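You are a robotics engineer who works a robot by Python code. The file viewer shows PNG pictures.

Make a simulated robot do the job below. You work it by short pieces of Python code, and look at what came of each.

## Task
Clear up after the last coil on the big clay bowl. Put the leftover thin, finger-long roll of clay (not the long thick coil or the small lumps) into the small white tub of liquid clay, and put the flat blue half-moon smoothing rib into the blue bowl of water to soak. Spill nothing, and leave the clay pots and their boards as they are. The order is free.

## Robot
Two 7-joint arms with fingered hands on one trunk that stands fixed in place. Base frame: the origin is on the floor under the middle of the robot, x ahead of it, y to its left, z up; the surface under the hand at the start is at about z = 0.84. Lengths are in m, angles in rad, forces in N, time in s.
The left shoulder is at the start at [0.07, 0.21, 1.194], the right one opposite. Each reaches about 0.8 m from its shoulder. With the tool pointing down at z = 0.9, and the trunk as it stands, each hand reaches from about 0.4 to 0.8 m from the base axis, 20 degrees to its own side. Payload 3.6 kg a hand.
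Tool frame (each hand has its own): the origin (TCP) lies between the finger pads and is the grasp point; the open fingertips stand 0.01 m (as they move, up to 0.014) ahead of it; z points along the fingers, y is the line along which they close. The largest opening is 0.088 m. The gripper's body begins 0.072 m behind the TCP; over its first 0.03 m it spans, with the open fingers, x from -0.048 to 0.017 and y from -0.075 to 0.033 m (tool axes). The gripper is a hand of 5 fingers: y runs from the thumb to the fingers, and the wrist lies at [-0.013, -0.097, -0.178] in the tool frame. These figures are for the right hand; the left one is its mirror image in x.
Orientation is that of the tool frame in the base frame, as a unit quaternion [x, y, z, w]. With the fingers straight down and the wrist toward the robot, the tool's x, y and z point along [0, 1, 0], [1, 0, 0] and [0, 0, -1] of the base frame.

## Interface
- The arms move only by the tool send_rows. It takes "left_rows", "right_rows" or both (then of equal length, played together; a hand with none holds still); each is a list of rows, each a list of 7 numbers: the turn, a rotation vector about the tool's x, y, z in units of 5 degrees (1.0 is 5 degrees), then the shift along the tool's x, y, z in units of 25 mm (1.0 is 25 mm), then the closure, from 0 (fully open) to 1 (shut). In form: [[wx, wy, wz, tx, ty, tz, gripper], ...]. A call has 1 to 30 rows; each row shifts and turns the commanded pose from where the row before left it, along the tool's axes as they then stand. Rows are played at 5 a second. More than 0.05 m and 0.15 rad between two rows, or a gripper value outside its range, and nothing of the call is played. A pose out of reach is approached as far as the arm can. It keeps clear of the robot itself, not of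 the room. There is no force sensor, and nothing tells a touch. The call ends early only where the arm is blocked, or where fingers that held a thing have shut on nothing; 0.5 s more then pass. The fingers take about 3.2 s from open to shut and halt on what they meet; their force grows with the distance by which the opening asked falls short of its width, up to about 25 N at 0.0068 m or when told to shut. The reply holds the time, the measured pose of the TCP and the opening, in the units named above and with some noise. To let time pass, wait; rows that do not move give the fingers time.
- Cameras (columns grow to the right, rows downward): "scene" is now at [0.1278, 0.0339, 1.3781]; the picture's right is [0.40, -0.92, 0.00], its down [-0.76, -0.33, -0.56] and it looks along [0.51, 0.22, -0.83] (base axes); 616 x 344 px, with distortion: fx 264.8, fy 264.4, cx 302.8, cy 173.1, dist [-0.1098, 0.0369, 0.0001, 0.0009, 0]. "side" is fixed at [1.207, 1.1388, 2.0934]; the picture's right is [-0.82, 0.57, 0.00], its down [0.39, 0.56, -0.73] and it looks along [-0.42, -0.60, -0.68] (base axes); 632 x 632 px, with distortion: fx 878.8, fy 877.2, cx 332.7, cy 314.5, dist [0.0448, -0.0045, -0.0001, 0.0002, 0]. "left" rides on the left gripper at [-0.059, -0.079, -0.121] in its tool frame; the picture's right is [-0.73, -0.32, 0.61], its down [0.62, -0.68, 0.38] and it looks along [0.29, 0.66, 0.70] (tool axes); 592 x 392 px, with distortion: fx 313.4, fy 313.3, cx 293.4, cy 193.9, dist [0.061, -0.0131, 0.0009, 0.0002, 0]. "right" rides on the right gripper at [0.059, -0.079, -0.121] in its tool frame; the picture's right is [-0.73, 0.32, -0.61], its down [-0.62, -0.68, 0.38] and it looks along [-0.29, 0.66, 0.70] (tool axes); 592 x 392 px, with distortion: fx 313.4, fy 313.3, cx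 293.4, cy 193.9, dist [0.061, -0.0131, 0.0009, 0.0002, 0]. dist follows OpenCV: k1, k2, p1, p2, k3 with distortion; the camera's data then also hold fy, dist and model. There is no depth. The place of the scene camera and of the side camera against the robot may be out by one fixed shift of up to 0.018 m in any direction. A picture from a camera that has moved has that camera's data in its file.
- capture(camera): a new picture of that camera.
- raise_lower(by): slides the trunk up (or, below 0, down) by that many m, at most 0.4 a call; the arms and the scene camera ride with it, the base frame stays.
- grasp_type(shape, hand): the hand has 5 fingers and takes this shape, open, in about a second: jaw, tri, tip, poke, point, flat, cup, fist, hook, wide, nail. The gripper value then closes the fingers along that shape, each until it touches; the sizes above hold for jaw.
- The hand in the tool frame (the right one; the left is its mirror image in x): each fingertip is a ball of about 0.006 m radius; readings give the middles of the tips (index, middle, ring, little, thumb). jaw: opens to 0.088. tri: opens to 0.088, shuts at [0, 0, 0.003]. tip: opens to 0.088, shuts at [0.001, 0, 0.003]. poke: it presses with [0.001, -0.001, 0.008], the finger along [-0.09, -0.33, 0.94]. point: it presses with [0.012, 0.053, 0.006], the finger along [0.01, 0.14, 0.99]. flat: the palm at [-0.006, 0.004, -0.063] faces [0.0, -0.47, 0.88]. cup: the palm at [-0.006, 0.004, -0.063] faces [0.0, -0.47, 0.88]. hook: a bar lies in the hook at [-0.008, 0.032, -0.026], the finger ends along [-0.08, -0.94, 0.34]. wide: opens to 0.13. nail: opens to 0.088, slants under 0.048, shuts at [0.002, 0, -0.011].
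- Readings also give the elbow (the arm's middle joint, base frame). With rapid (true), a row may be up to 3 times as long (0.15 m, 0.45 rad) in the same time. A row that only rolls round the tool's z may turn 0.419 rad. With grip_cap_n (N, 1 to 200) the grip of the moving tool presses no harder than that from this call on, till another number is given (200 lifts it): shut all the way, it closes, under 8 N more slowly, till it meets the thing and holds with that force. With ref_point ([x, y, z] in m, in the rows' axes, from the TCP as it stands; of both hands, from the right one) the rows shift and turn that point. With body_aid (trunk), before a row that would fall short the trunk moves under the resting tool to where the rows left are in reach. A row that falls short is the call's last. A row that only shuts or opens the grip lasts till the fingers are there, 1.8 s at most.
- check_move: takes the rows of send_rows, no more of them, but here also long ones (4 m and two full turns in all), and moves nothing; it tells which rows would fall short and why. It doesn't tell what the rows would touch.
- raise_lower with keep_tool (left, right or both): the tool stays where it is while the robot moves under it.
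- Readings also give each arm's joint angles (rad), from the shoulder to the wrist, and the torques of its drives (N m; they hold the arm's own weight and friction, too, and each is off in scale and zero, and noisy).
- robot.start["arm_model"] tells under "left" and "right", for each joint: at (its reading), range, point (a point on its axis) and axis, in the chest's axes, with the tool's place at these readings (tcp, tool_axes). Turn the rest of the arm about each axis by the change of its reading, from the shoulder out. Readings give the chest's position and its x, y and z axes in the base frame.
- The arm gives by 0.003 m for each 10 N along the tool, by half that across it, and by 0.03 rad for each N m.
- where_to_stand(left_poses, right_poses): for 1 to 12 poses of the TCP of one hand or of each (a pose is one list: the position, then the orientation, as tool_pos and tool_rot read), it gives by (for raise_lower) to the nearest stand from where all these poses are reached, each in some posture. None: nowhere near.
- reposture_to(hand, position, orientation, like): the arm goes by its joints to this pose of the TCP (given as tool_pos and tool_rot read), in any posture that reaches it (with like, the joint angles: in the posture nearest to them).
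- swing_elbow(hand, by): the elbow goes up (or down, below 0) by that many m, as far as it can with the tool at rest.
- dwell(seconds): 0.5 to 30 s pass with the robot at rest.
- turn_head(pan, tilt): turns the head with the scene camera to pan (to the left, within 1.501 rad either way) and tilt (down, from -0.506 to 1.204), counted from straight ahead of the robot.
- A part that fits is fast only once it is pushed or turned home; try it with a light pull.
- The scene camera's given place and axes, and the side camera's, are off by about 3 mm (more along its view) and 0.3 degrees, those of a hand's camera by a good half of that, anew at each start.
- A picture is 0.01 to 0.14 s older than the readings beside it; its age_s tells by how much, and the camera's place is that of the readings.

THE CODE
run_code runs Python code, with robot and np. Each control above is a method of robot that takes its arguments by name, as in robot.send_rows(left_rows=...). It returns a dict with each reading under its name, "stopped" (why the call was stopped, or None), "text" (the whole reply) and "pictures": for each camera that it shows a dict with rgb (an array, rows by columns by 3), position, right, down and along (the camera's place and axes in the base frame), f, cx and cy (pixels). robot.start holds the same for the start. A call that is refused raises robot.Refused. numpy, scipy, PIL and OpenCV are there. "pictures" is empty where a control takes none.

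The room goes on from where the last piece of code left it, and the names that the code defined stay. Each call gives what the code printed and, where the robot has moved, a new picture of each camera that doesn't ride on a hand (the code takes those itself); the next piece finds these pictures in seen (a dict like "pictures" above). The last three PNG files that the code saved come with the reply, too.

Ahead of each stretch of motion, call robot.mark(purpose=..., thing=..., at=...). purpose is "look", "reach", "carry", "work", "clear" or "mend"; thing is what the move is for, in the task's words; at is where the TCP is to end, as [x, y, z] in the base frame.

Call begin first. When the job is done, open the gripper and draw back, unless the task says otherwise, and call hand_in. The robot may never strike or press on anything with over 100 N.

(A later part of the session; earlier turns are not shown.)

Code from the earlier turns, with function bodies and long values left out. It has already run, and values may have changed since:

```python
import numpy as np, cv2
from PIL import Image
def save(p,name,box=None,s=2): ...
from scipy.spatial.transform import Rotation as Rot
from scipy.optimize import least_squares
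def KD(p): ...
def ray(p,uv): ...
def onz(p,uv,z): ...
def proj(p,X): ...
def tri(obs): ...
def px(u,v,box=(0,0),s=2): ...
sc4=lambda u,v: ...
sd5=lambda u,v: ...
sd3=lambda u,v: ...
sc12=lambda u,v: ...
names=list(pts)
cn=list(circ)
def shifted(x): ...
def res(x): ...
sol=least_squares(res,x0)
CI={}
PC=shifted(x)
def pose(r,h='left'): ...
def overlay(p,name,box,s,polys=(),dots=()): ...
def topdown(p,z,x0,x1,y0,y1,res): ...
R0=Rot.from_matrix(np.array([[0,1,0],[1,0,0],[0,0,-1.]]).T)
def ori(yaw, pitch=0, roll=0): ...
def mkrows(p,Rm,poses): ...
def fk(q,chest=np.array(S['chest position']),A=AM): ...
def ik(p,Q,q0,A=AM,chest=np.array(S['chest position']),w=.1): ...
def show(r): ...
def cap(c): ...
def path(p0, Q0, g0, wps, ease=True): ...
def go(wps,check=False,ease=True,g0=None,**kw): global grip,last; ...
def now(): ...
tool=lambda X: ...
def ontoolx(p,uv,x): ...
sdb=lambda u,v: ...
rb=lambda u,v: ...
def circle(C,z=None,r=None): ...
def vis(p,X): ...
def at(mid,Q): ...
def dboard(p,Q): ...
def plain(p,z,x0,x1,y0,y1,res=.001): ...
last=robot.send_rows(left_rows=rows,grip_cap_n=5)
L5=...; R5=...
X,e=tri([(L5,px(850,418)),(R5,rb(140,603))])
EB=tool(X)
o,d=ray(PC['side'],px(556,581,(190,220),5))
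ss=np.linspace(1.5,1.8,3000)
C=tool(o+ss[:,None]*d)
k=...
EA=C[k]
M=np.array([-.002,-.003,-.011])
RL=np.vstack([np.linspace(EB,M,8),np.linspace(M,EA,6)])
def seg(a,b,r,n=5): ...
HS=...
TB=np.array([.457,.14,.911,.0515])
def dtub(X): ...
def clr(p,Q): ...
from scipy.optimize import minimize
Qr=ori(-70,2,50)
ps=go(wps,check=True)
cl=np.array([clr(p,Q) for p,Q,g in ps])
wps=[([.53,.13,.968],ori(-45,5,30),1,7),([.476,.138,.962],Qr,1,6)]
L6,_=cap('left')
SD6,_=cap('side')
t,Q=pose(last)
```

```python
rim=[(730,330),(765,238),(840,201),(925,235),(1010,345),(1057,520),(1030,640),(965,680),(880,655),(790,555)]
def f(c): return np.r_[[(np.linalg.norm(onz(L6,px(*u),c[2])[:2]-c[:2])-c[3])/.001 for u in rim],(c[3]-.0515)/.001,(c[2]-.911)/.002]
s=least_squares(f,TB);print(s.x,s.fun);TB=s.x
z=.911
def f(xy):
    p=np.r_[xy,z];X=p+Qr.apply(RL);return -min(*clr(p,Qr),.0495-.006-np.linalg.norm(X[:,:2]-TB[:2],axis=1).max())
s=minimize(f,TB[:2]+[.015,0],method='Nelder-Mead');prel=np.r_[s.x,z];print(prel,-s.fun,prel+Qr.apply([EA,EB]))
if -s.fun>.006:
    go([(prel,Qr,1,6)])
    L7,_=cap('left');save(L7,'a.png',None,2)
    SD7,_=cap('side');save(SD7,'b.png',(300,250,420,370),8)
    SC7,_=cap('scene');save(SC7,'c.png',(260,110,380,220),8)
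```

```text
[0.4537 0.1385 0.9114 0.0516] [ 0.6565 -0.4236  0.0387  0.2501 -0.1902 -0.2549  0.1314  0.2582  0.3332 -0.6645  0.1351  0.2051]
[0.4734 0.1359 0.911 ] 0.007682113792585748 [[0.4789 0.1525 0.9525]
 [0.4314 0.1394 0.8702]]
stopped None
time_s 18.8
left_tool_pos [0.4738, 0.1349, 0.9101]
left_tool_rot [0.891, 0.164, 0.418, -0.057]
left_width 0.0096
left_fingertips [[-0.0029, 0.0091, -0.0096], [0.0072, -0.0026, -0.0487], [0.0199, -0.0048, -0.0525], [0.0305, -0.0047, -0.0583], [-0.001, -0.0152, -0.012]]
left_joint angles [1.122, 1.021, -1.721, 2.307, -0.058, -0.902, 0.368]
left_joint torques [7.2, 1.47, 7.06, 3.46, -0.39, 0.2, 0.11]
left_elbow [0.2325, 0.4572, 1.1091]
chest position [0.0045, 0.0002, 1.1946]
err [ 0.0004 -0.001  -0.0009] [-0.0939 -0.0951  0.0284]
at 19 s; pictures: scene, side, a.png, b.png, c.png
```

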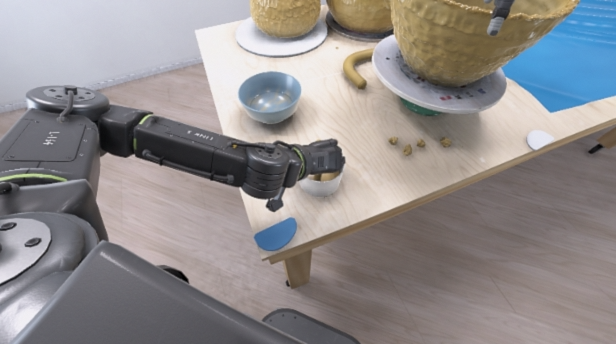

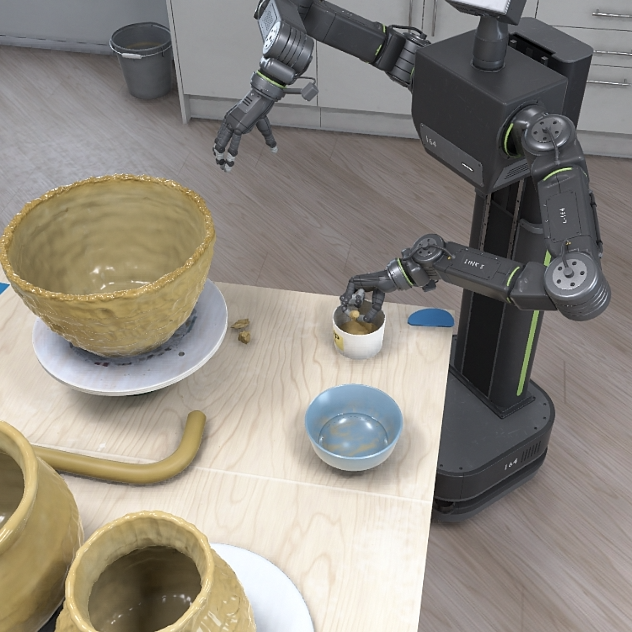

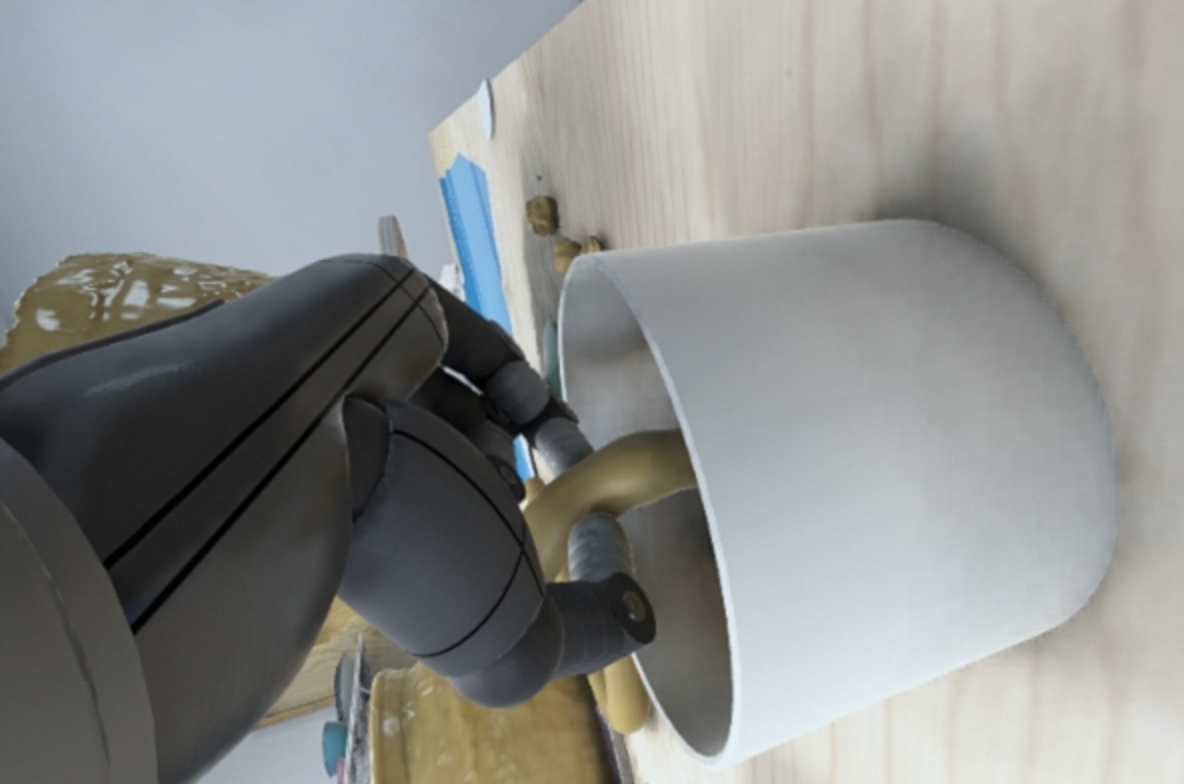

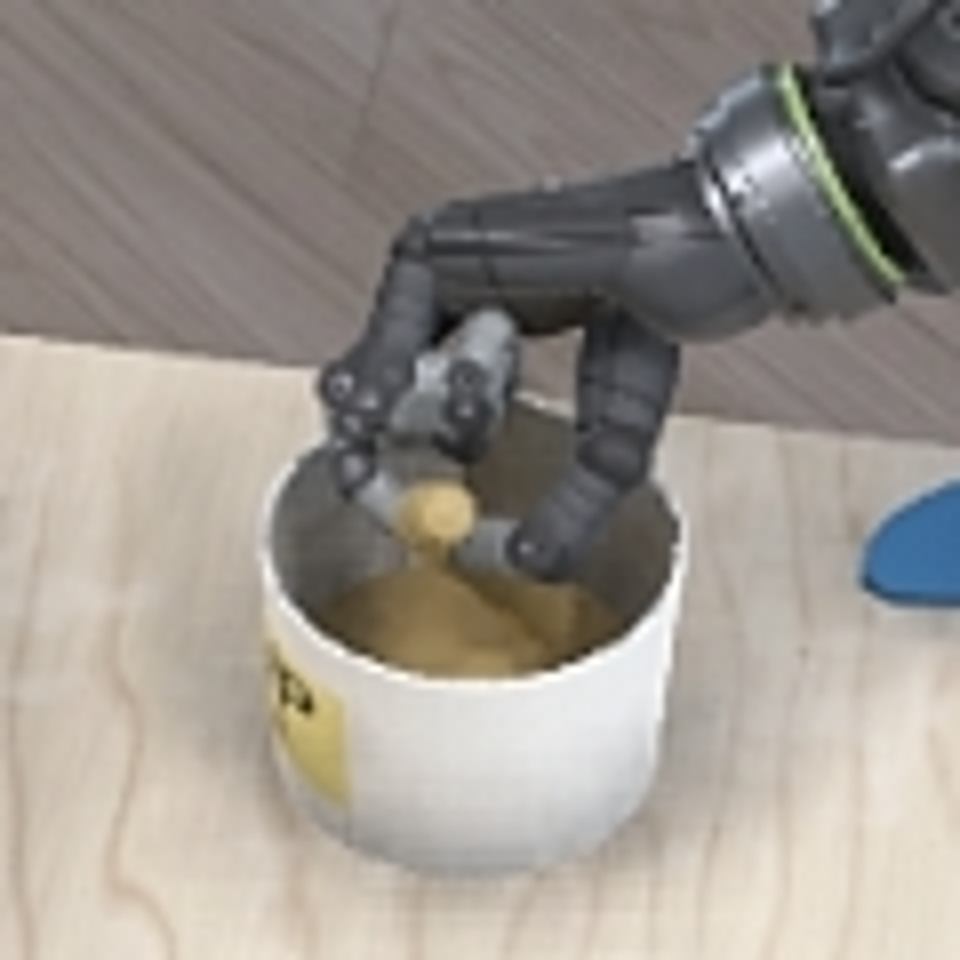

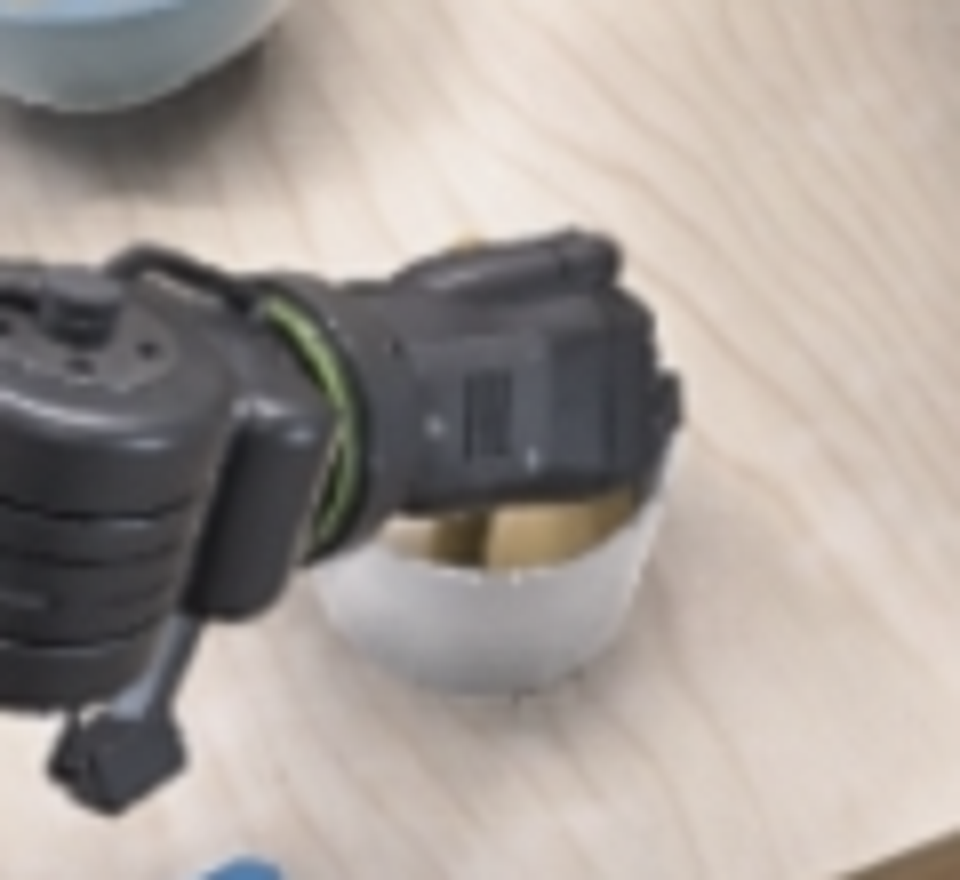

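```python
robot.mark(purpose='clear',thing='thin finger-long roll of clay',at=[.452,.142,.958])
t,Q=pose(last)
ps=path(t,Q,.63,[([.452,.142,.958],ori(-76,2,44),.58,4)])
rows=[[0,0,0,0,0,0,.63]]*3+mkrows(t,Q,ps)
c=robot.check_move(left_rows=rows)['text'];print(c,[clr(p,Q)[1] for p,Q,g in ps])
if 'every row is in reach' in c:
    last=robot.send_rows(left_rows=rows);grip=.58;show(last)
    L8,_=cap('left');save(L8,'a.png',None,2)
    SD8,_=cap('side');save(SD8,'b.png',(300,250,470,370),6)
```

```text
every row is in reach
left fingertips at the last pose, as now bent (base frame): [[0.446, 0.133, 0.964], [0.424, 0.14, 0.998], [0.43, 0.144, 1.011], [0.433, 0.146, 1.021], [0.44, 0.155, 0.966]] [np.float64(0.011172696790299232), np.float64(0.023994829757447707), np.float64(0.03989597512309148), np.float64(0.04749562448244492)]
stopped None
time_s 21.3
left_tool_pos [0.4527, 0.1429, 0.9588]
left_tool_rot [0.917, 0.123, 0.377, -0.031]
left_width 0.0359
left_fingertips [[-0.0009, 0.0237, -0.0102], [0.0066, -0.003, -0.0394], [0.021, -0.0057, -0.0469], [0.0304, -0.0073, -0.0514], [-0.0008, -0.0245, -0.0111]]
left_joint angles [1.354, 1.157, -1.77, 2.431, 0.284, -0.775, 0.218]
left_joint torques [7.29, 0.49, 6.95, 2.9, -0.22, 0.25, 0.12]
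left_elbow [0.214, 0.4776, 1.1581]
chest position [0.0043, 0.0002, 1.1943]
at 22 s; pictures: scene, side, a.png, b.png
```

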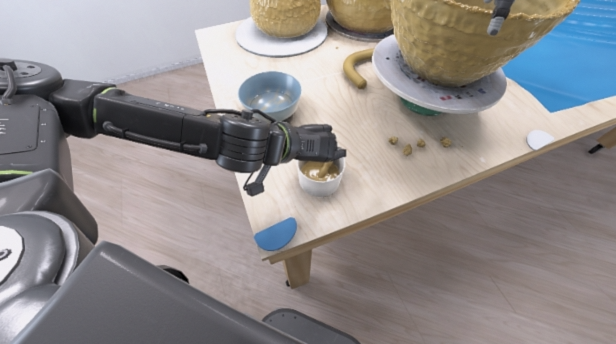

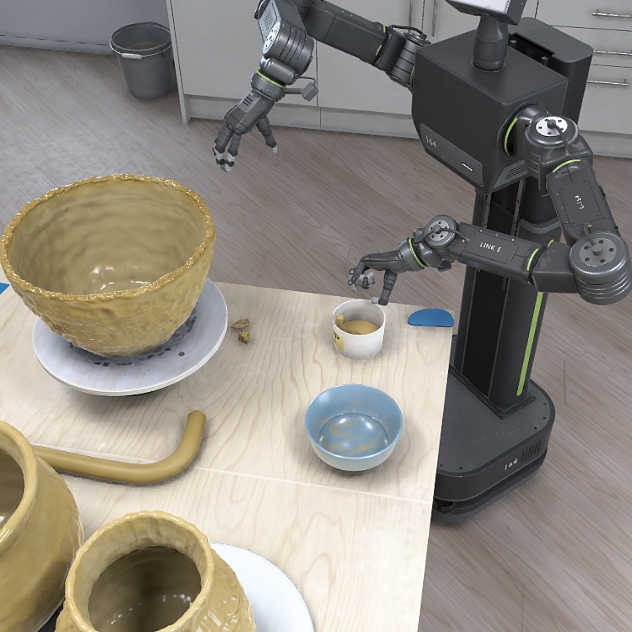

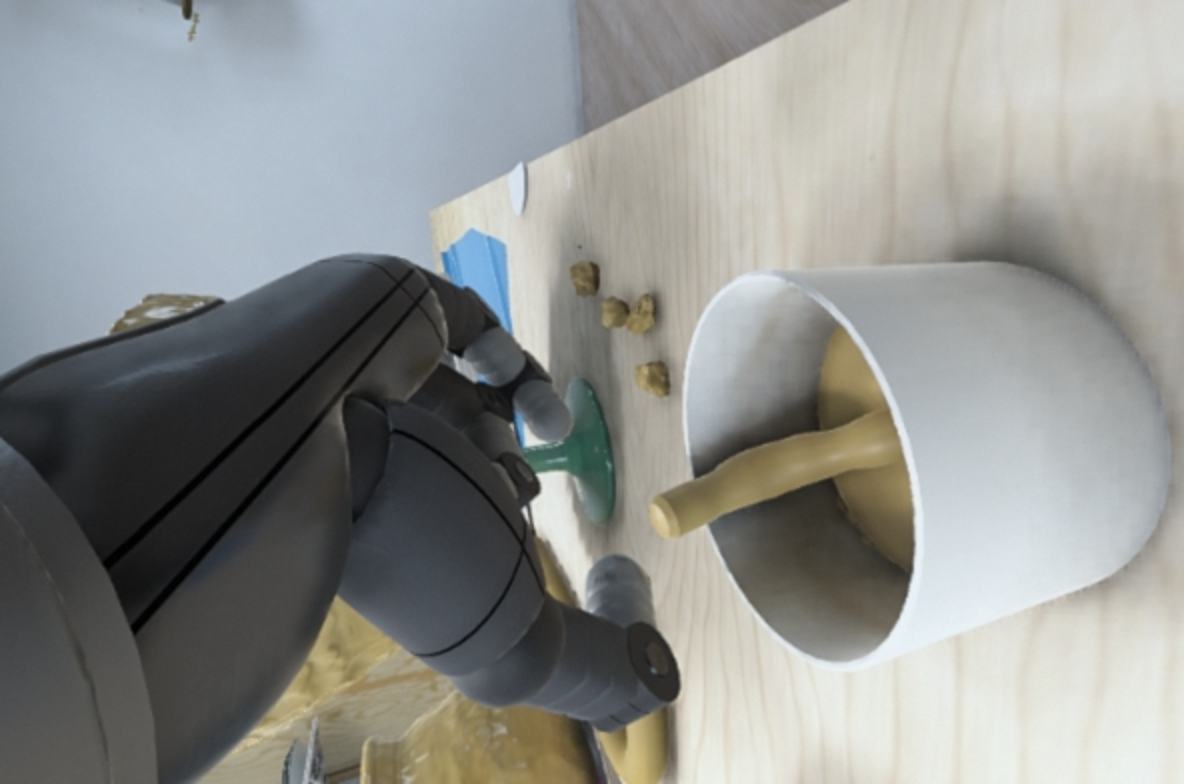

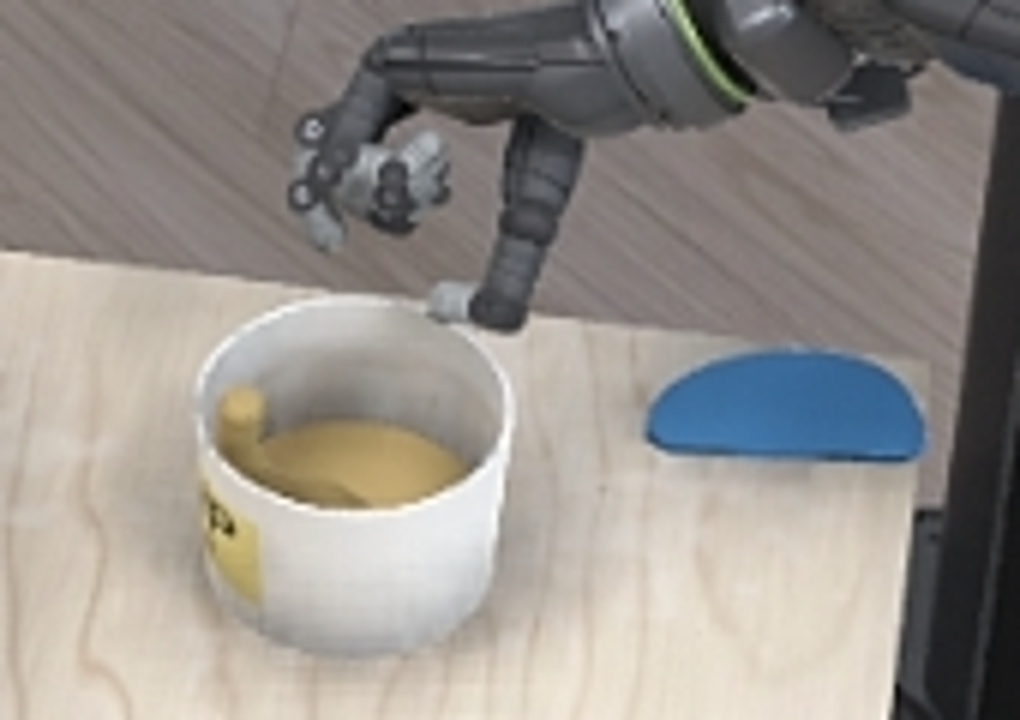

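```python
X,e=tri([(L8,px(662,517)),(PC['side'],px(240,405,(300,250),6))]);print(X,e,np.linalg.norm(X[:2]-TB[:2]))
L9,_=cap('left');SC9,_=cap('scene');save(SC9,'b.png',(280,130,360,210),11)
print(np.abs(L9['rgb'][200:290,310:450].astype(float)-L8['rgb'][200:290,310:450]).mean(), L9['position'],L8['position'])
# refit the fixed cameras with the better table height and tub
def res2(x):
    o=24+3*len(names)
    return np.r_[res(x),(x[-1]-.8405)/.0005,(x[o:o+3]-TB[:3])/.0007]
sol=least_squares(res2,sol.x);x=sol.x;PC=shifted(x);print(x[:24].reshape(4,6))
for i,n in enumerate(names):print(n,x[24+3*i:27+3*i])
o=24+3*len(names)
for i,n in enumerate(cn):print(n,x[o+4*i:o+4*i+4])
BL=x[o+4:o+8].copy()
Image.fromarray(np.hstack([topdown(PC[c],.844,.22,.36,.11,.24,.0002) for c in ['scene','side']])).save('c.png')
```

```text
[0.4979 0.1346 0.9296] [array([-0.6, -0.4]), array([0.1, 0.2])] 0.04428541110066659
5.913306878306878 [0.3097 0.1899 1.0013] [0.3098 0.1899 1.0015]
[[ 0.0027  0.0066 -0.0028 -0.0024  0.0075 -0.0007]
 [ 0.0029  0.0042  0.0017  0.0026 -0.0013  0.0035]
 [-0.0011 -0.0012 -0.0006  0.0002  0.0013  0.0009]
 [-0.0019 -0.0007  0.0004 -0.      0.0009 -0.0023]]
endA [0.6829 0.0966 0.847 ]
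endB [0.7002 0.0103 0.848 ]
dot [1.01   0.2883 0.8414]
hole [0.8079 0.0864 0.9692]
lump1 [0.638  0.0021 0.848 ]
lump2 [ 0.6238 -0.0377  0.847 ]
corner [0.2298 0.1756 0.8402]
ribR [0.3381 0.1547 0.8442]
ribL [0.2655 0.2121 0.8439]
tub [0.4539 0.1386 0.9112 0.0519]
blue [0.6166 0.3491 0.9146 0.0853]
board [ 0.8442 -0.0455  0.967   0.1766]
big [ 0.8487 -0.049   1.1743  0.1689]
at 26 s; pictures: b.png, c.png
```

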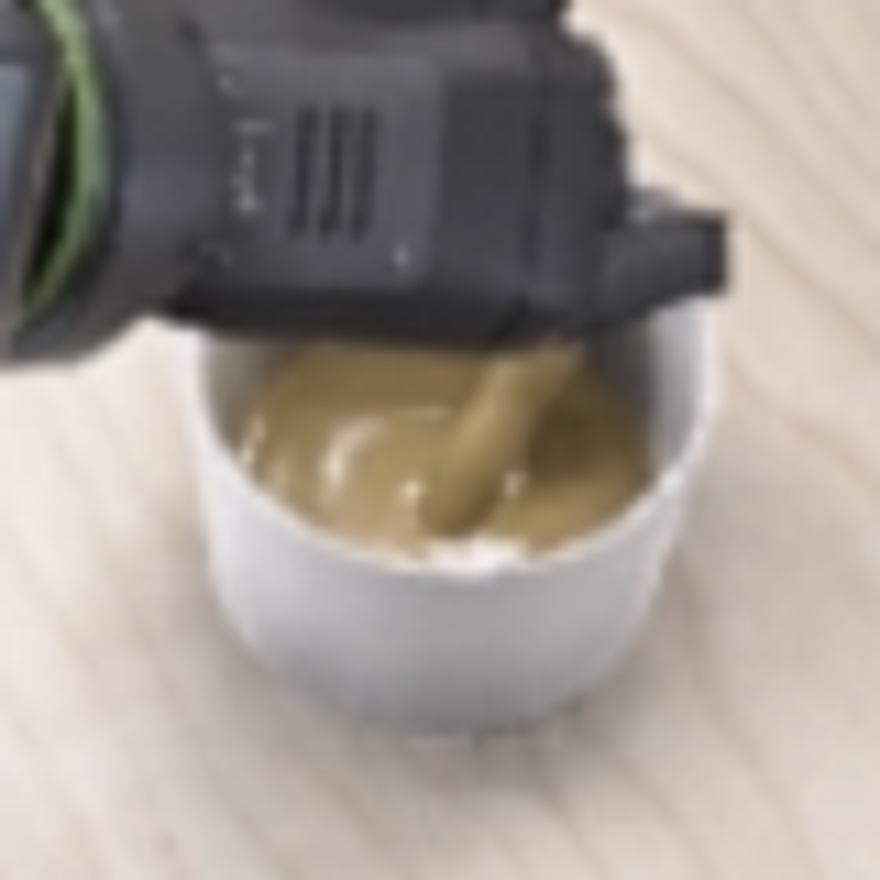

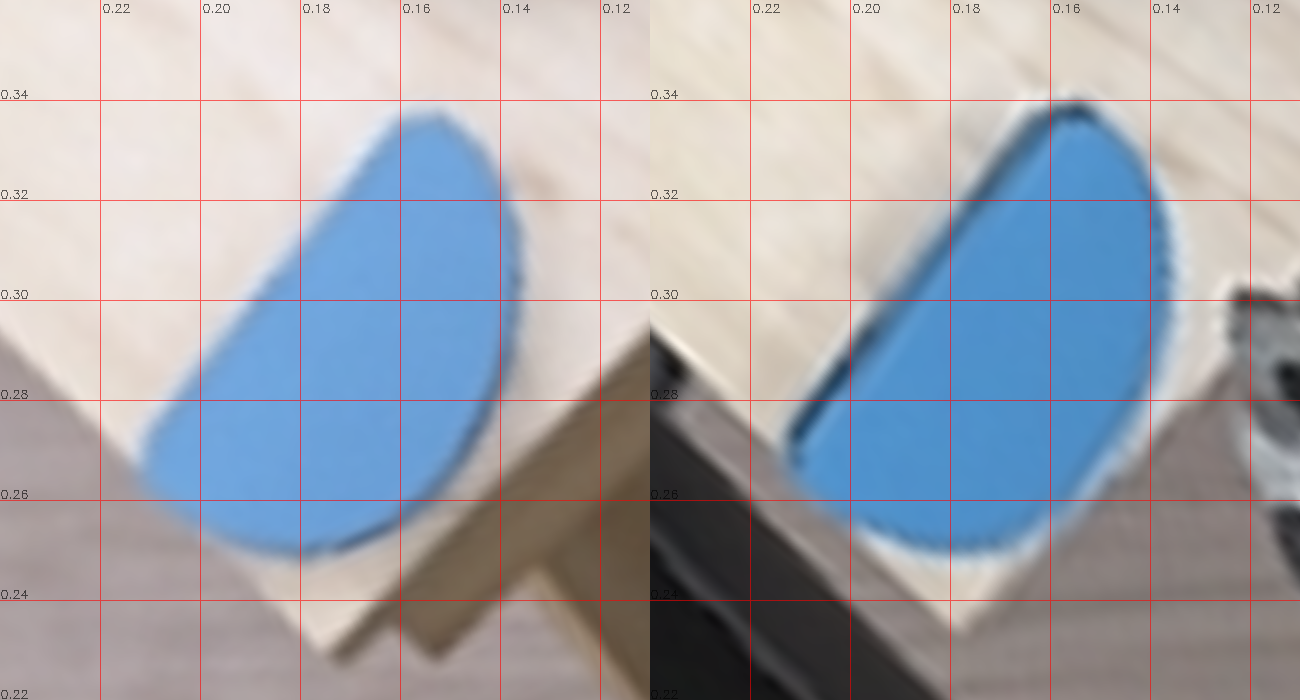

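```python
robot.mark(purpose='reach',thing='flat blue half-moon smoothing rib',at=[.288,.166,.842])
Qb=ori(-128)
wps=[([.36,.158,.945],ori(-103,1,21),.42,6),([.288,.166,.872],Qb,.32,7)]
ps=go(wps,check=True);print(np.array([clr(p,Q)[1] for p,Q,g in ps]))
go(wps)
L10,_=cap('left');save(L10,'a.png',None,2)
SD10,_=cap('side');save(SD10,'b.png',(320,230,480,370),6)
SC10,_=cap('scene');save(SC10,'c.png',(210,130,360,290),6)
```

```text
every row is in reach
left fingertips at the last pose, as now bent (base frame): [[0.272, 0.149, 0.882], [0.295, 0.165, 0.912], [0.308, 0.159, 0.919], [0.315, 0.154, 0.924], [0.302, 0.187, 0.883]]
[0.0475 0.0444 0.0421 0.0418 0.049  0.0582 0.0633 0.0686 0.0755 0.0802 0.0838 0.0837 0.0838]
stopped None
time_s 29.3
left_tool_pos [0.2875, 0.1674, 0.8728]
left_tool_rot [0.946, -0.324, -0.004, 0.0]
left_width 0.0592
left_fingertips [[0.0003, 0.0356, -0.0043], [0.0066, -0.003, -0.0394], [0.021, -0.0057, -0.0469], [0.0304, -0.0073, -0.0514], [-0.0001, -0.0363, -0.005]]
left_joint angles [1.564, 1.087, -2.096, 2.213, 1.936, -0.925, -1.401]
left_joint torques [7.03, -0.33, 6.54, 2.13, 0.25, 0.1, 0.09]
left_elbow [0.238, 0.4673, 1.1782]
chest position [0.0044, 0.0003, 1.1943]
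err [-0.0005  0.0014  0.0008] [-0.1492 -0.4334 -0.1879]
at 30 s; pictures: scene, side, a.png, b.png, c.png
```

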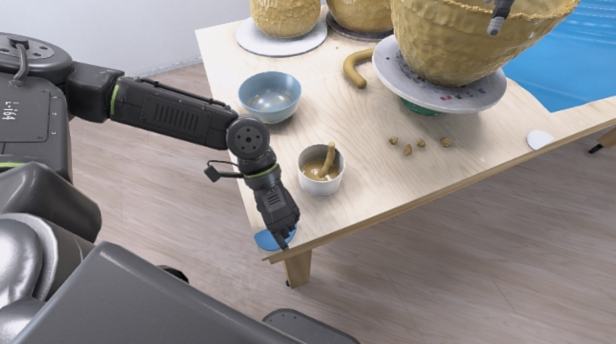

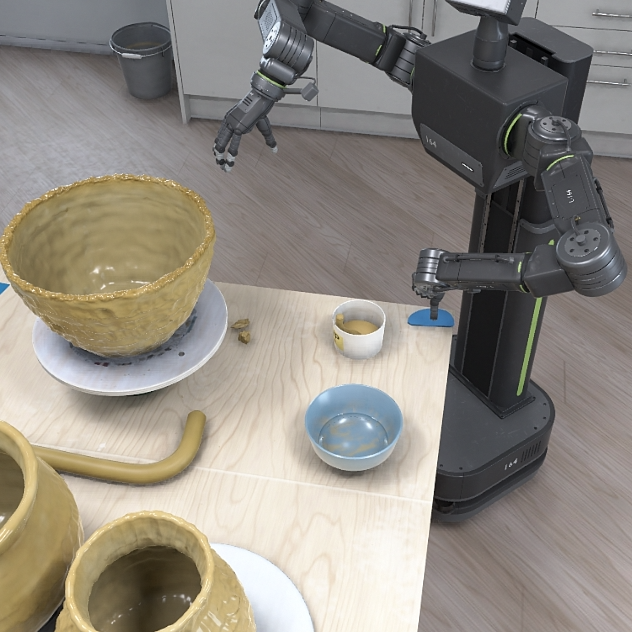

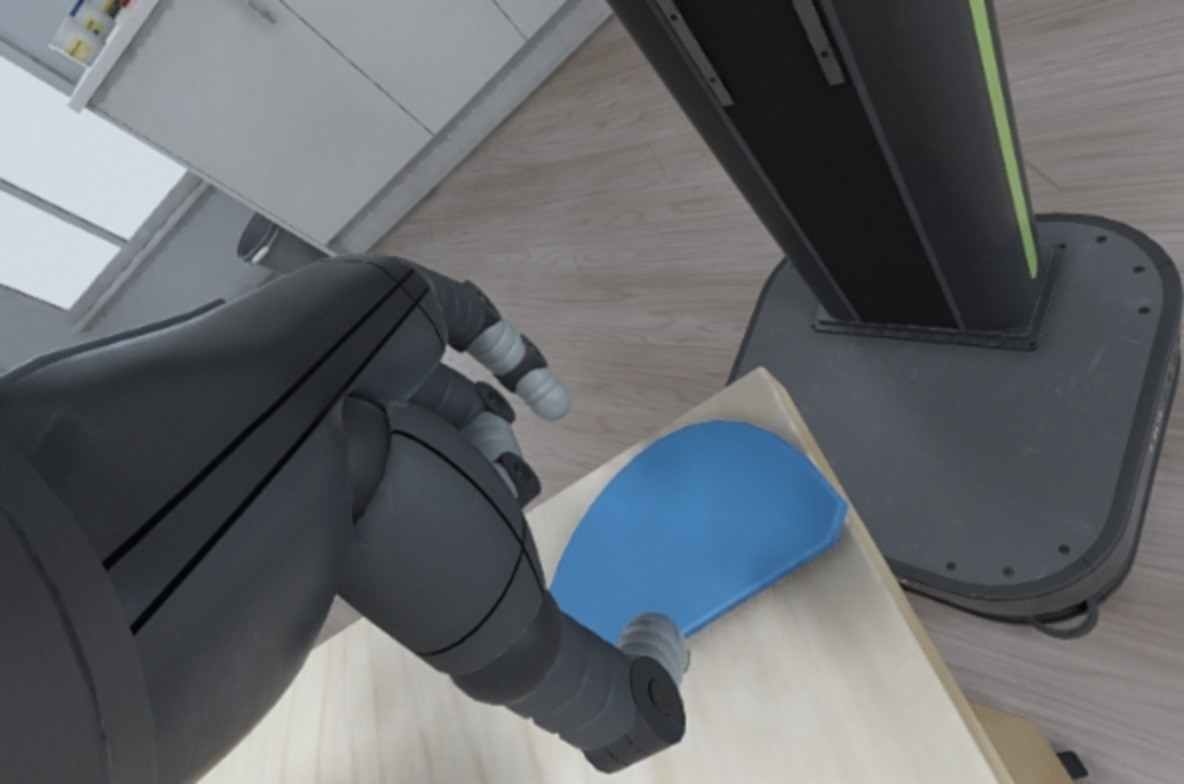

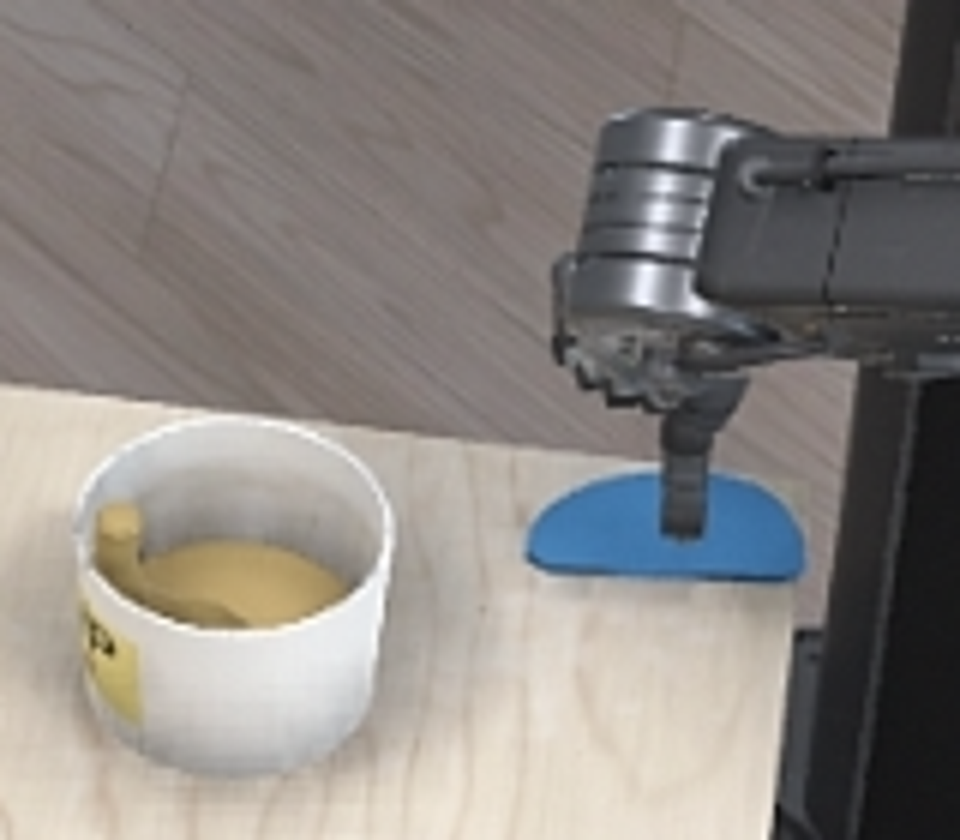

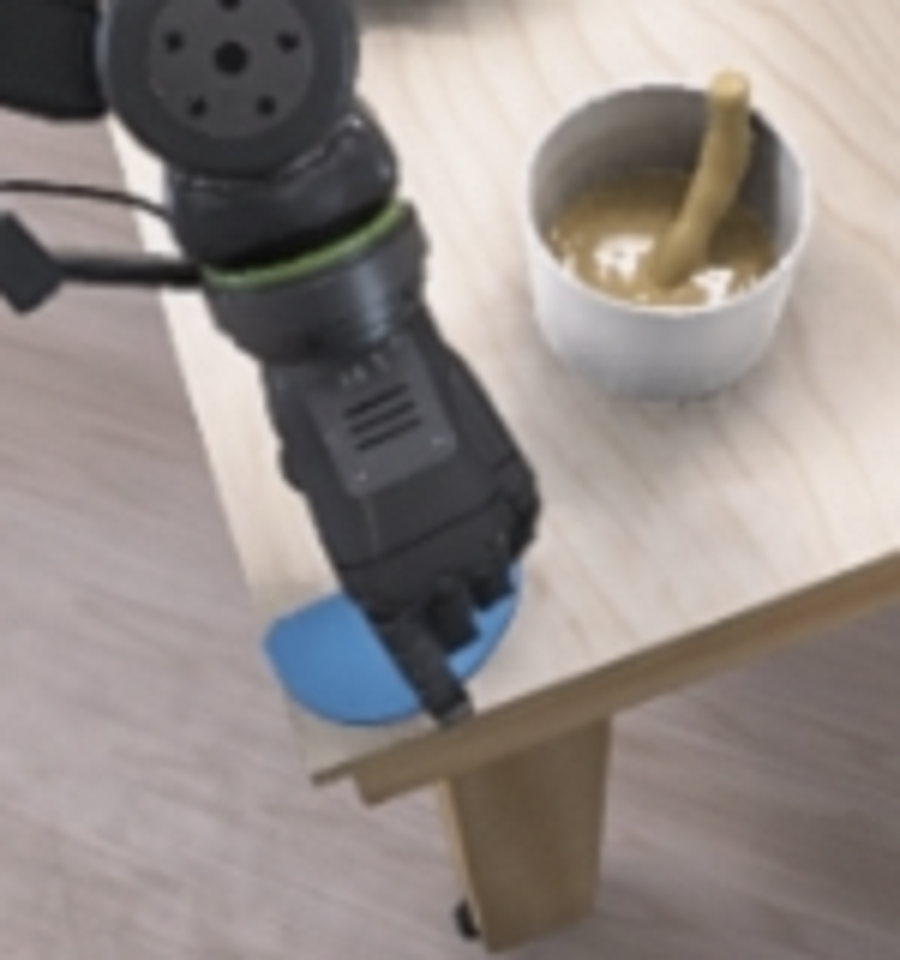

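```python
t,Q=pose(last)
Ls=[cap('left')[0] for i in range(6)];LA=dict(Ls[0]);LA['rgb']=np.mean([l['rgb'] for l in Ls],0).astype(np.uint8)
print([l['position'] for l in Ls]);print('cam in tool',tool(LA['position']))
save(LA,'a.png',(255,170,445,340),6)
print('corner',tri([(LA,px(762,367)),(PC['scene'],sc12(320,775)),(PC['side'],sd5(876,201))]),onz(LA,px(762,367),.84))
def toolmap(p,z,res=.00015,c=None,Qm=None):
    c=t if c is None else c;Qm=Qb if Qm is None else Qm
    xs=np.arange(.06,-.06,-res);ys=np.arange(.05,-.05,-res);Y,X=np.meshgrid(ys,xs,indexing='ij')
    P=Qm.apply(np.c_[X.ravel(),Y.ravel(),np.zeros(X.size)])+[c[0],c[1],z]
    uv=proj(p,P).reshape(*X.shape,2).astype(np.float32);im=cv2.remap(p['rgb'],uv[...,0],uv[...,1],cv2.INTER_CUBIC);g=im.copy()
    for v in np.arange(-.05,.051,.01):
        i=int(round((.05-v)/res));j=int(round((.06-v)/res))
        cv2.line(g,(0,i),(g.shape[1],i),(255,0,0),1);cv2.putText(g,'%d'%round(v*1000),(0,i-2),0,.4,(0,0,0),1)
        cv2.line(g,(j,0),(j,g.shape[0]),(255,0,0),1);cv2.putText(g,'%d'%round(v*1000),(j+2,12),0,.4,(0,0,0),1)
    return cv2.addWeighted(im,.5,g,.5,0)
Image.fromarray(np.vstack([np.hstack([toolmap(LA,.844),toolmap(LA,.84)]),np.hstack([toolmap(PC['scene'],.844),toolmap(PC['side'],.844)])])).save('b.png')
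```

```text
[array([0.29  , 0.2667, 0.9945]), array([0.29  , 0.2667, 0.9945]), array([0.29  , 0.2667, 0.9945]), array([0.29  , 0.2667, 0.9945]), array([0.29  , 0.2667, 0.9945]), array([0.29  , 0.2667, 0.9945])]
cam in tool [-0.0598 -0.0797 -0.1215]
corner (array([0.2308, 0.1753, 0.8394]), [array([ 2.1, -3. ]), array([ 0.5, -0.5]), array([-0.4,  0.2])]) [0.233  0.1751 0.84  ]
at 35 s; pictures: a.png, b.png
```

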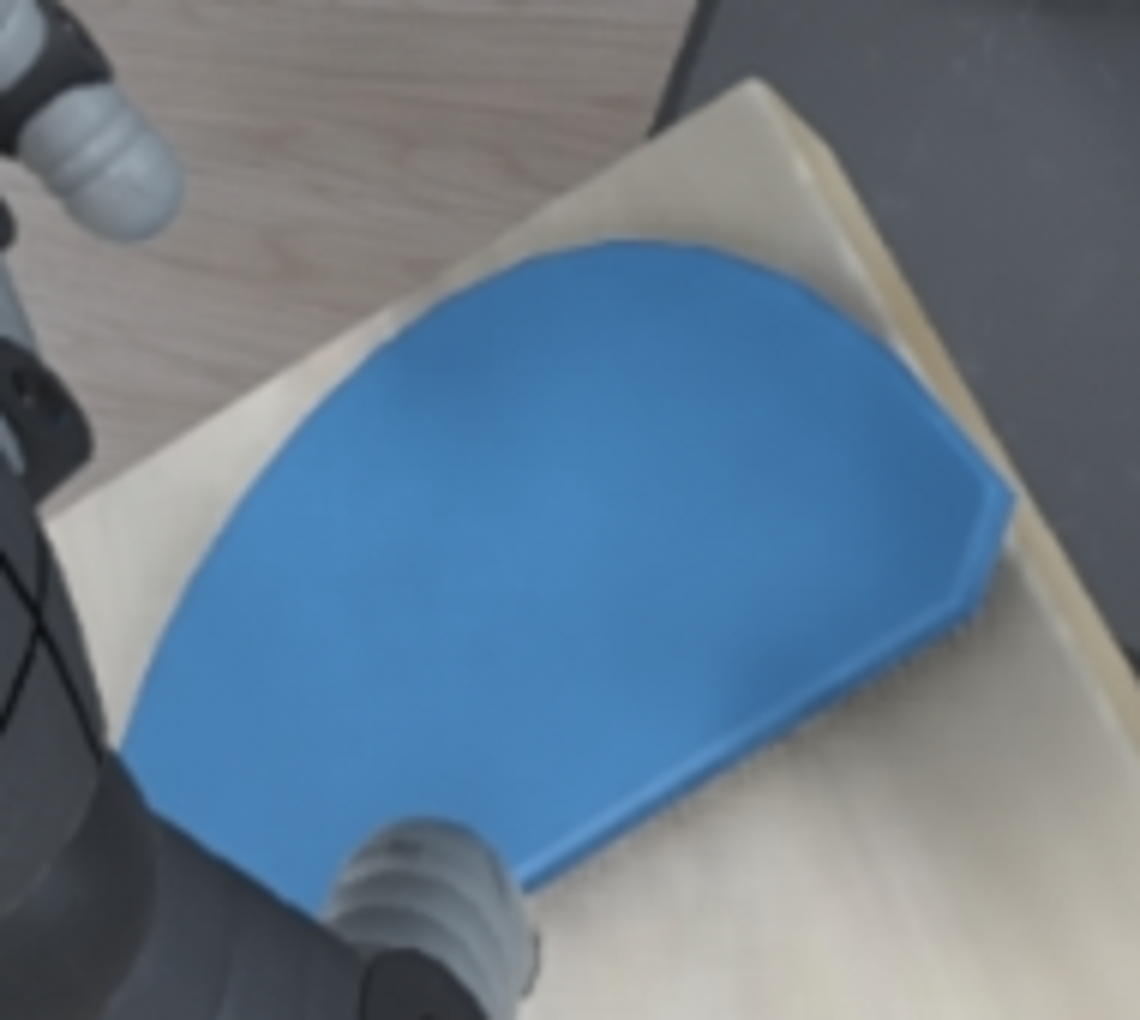

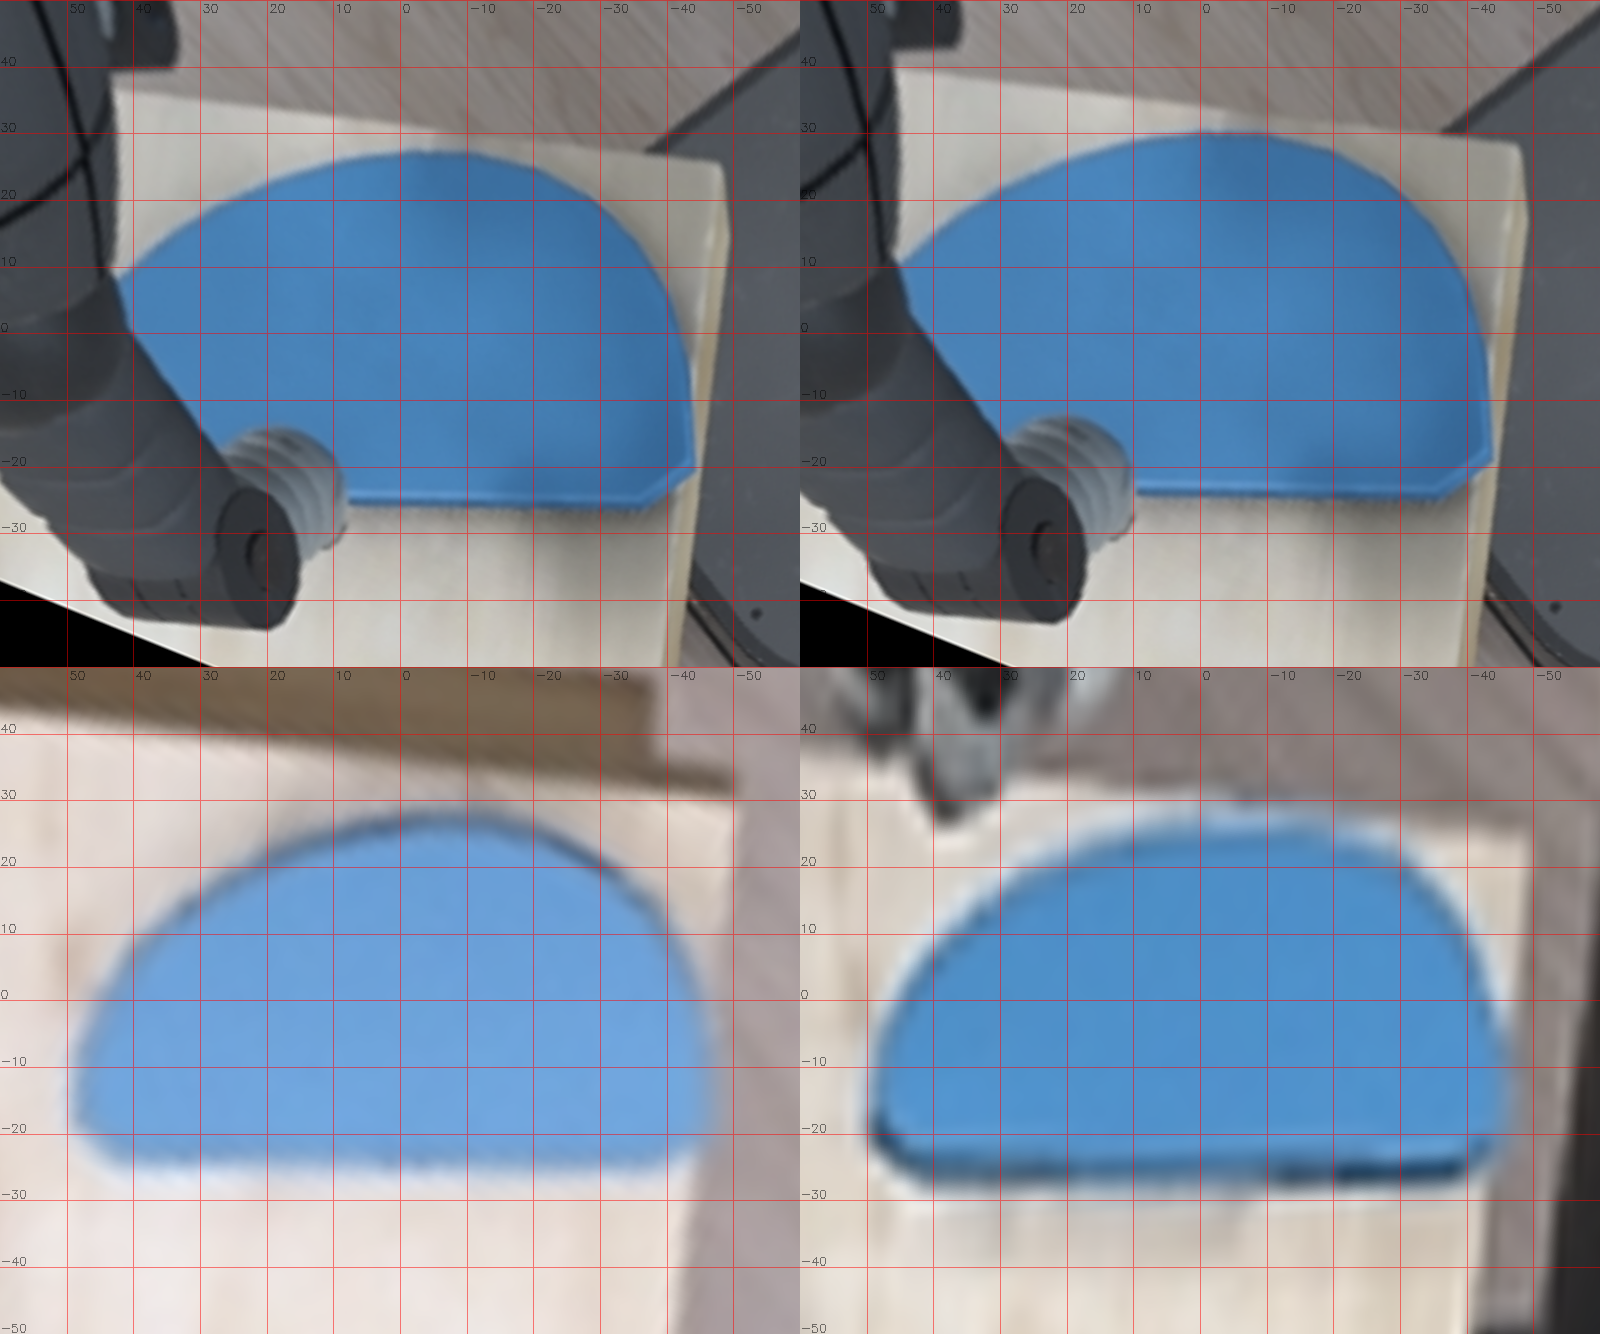

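```python
trib=t.copy()
pg=t+Qb.apply([-.003,.0013,0]);pg[2]=.8425
go([(pg,ori(-128.3),.32,5)])
L11,_=cap('left');t,Q=pose(last);print(t+Q.apply(last['left_fingertips']))
overlay(L11,'a.png',(235,150,445,370),5,[],[(t+Q.apply(np.array(last['left_fingertips'])[[0,4]]),(255,255,0))])
SD11,_=cap('side');save(SD11,'b.png',(395,285,470,345),12)
SC11,_=cap('scene');save(SC11,'c.png',(240,200,320,270),12)
```

```text
stopped None
time_s 40.3
left_tool_pos [0.2845, 0.1674, 0.8439]
left_tool_rot [0.945, -0.328, 0.0, -0.003]
left_width 0.0592
left_fingertips [[0.0003, 0.0356, -0.0043], [0.0066, -0.003, -0.0394], [0.021, -0.0057, -0.0469], [0.0304, -0.0073, -0.0514], [-0.0001, -0.0363, -0.005]]
left_joint angles [1.489, 1.058, -2.114, 2.171, 1.88, -0.871, -1.429]
left_joint torques [6.6, 0.24, 5.61, 3.06, 0.23, 0.15, 0.08]
left_elbow [0.2397, 0.4664, 1.1616]
chest position [0.0043, 0.0003, 1.1943]
err [ 0.0002 -0.0008  0.0014] [ 0.3247 -0.1127 -0.0173]
[[0.2627 0.1392 0.848 ]
 [0.2915 0.1654 0.8833]
 [0.3044 0.1586 0.8908]
 [0.3128 0.154  0.8953]
 [0.3069 0.1959 0.8491]]
at 41 s; pictures: scene, side, a.png, b.png, c.png
```

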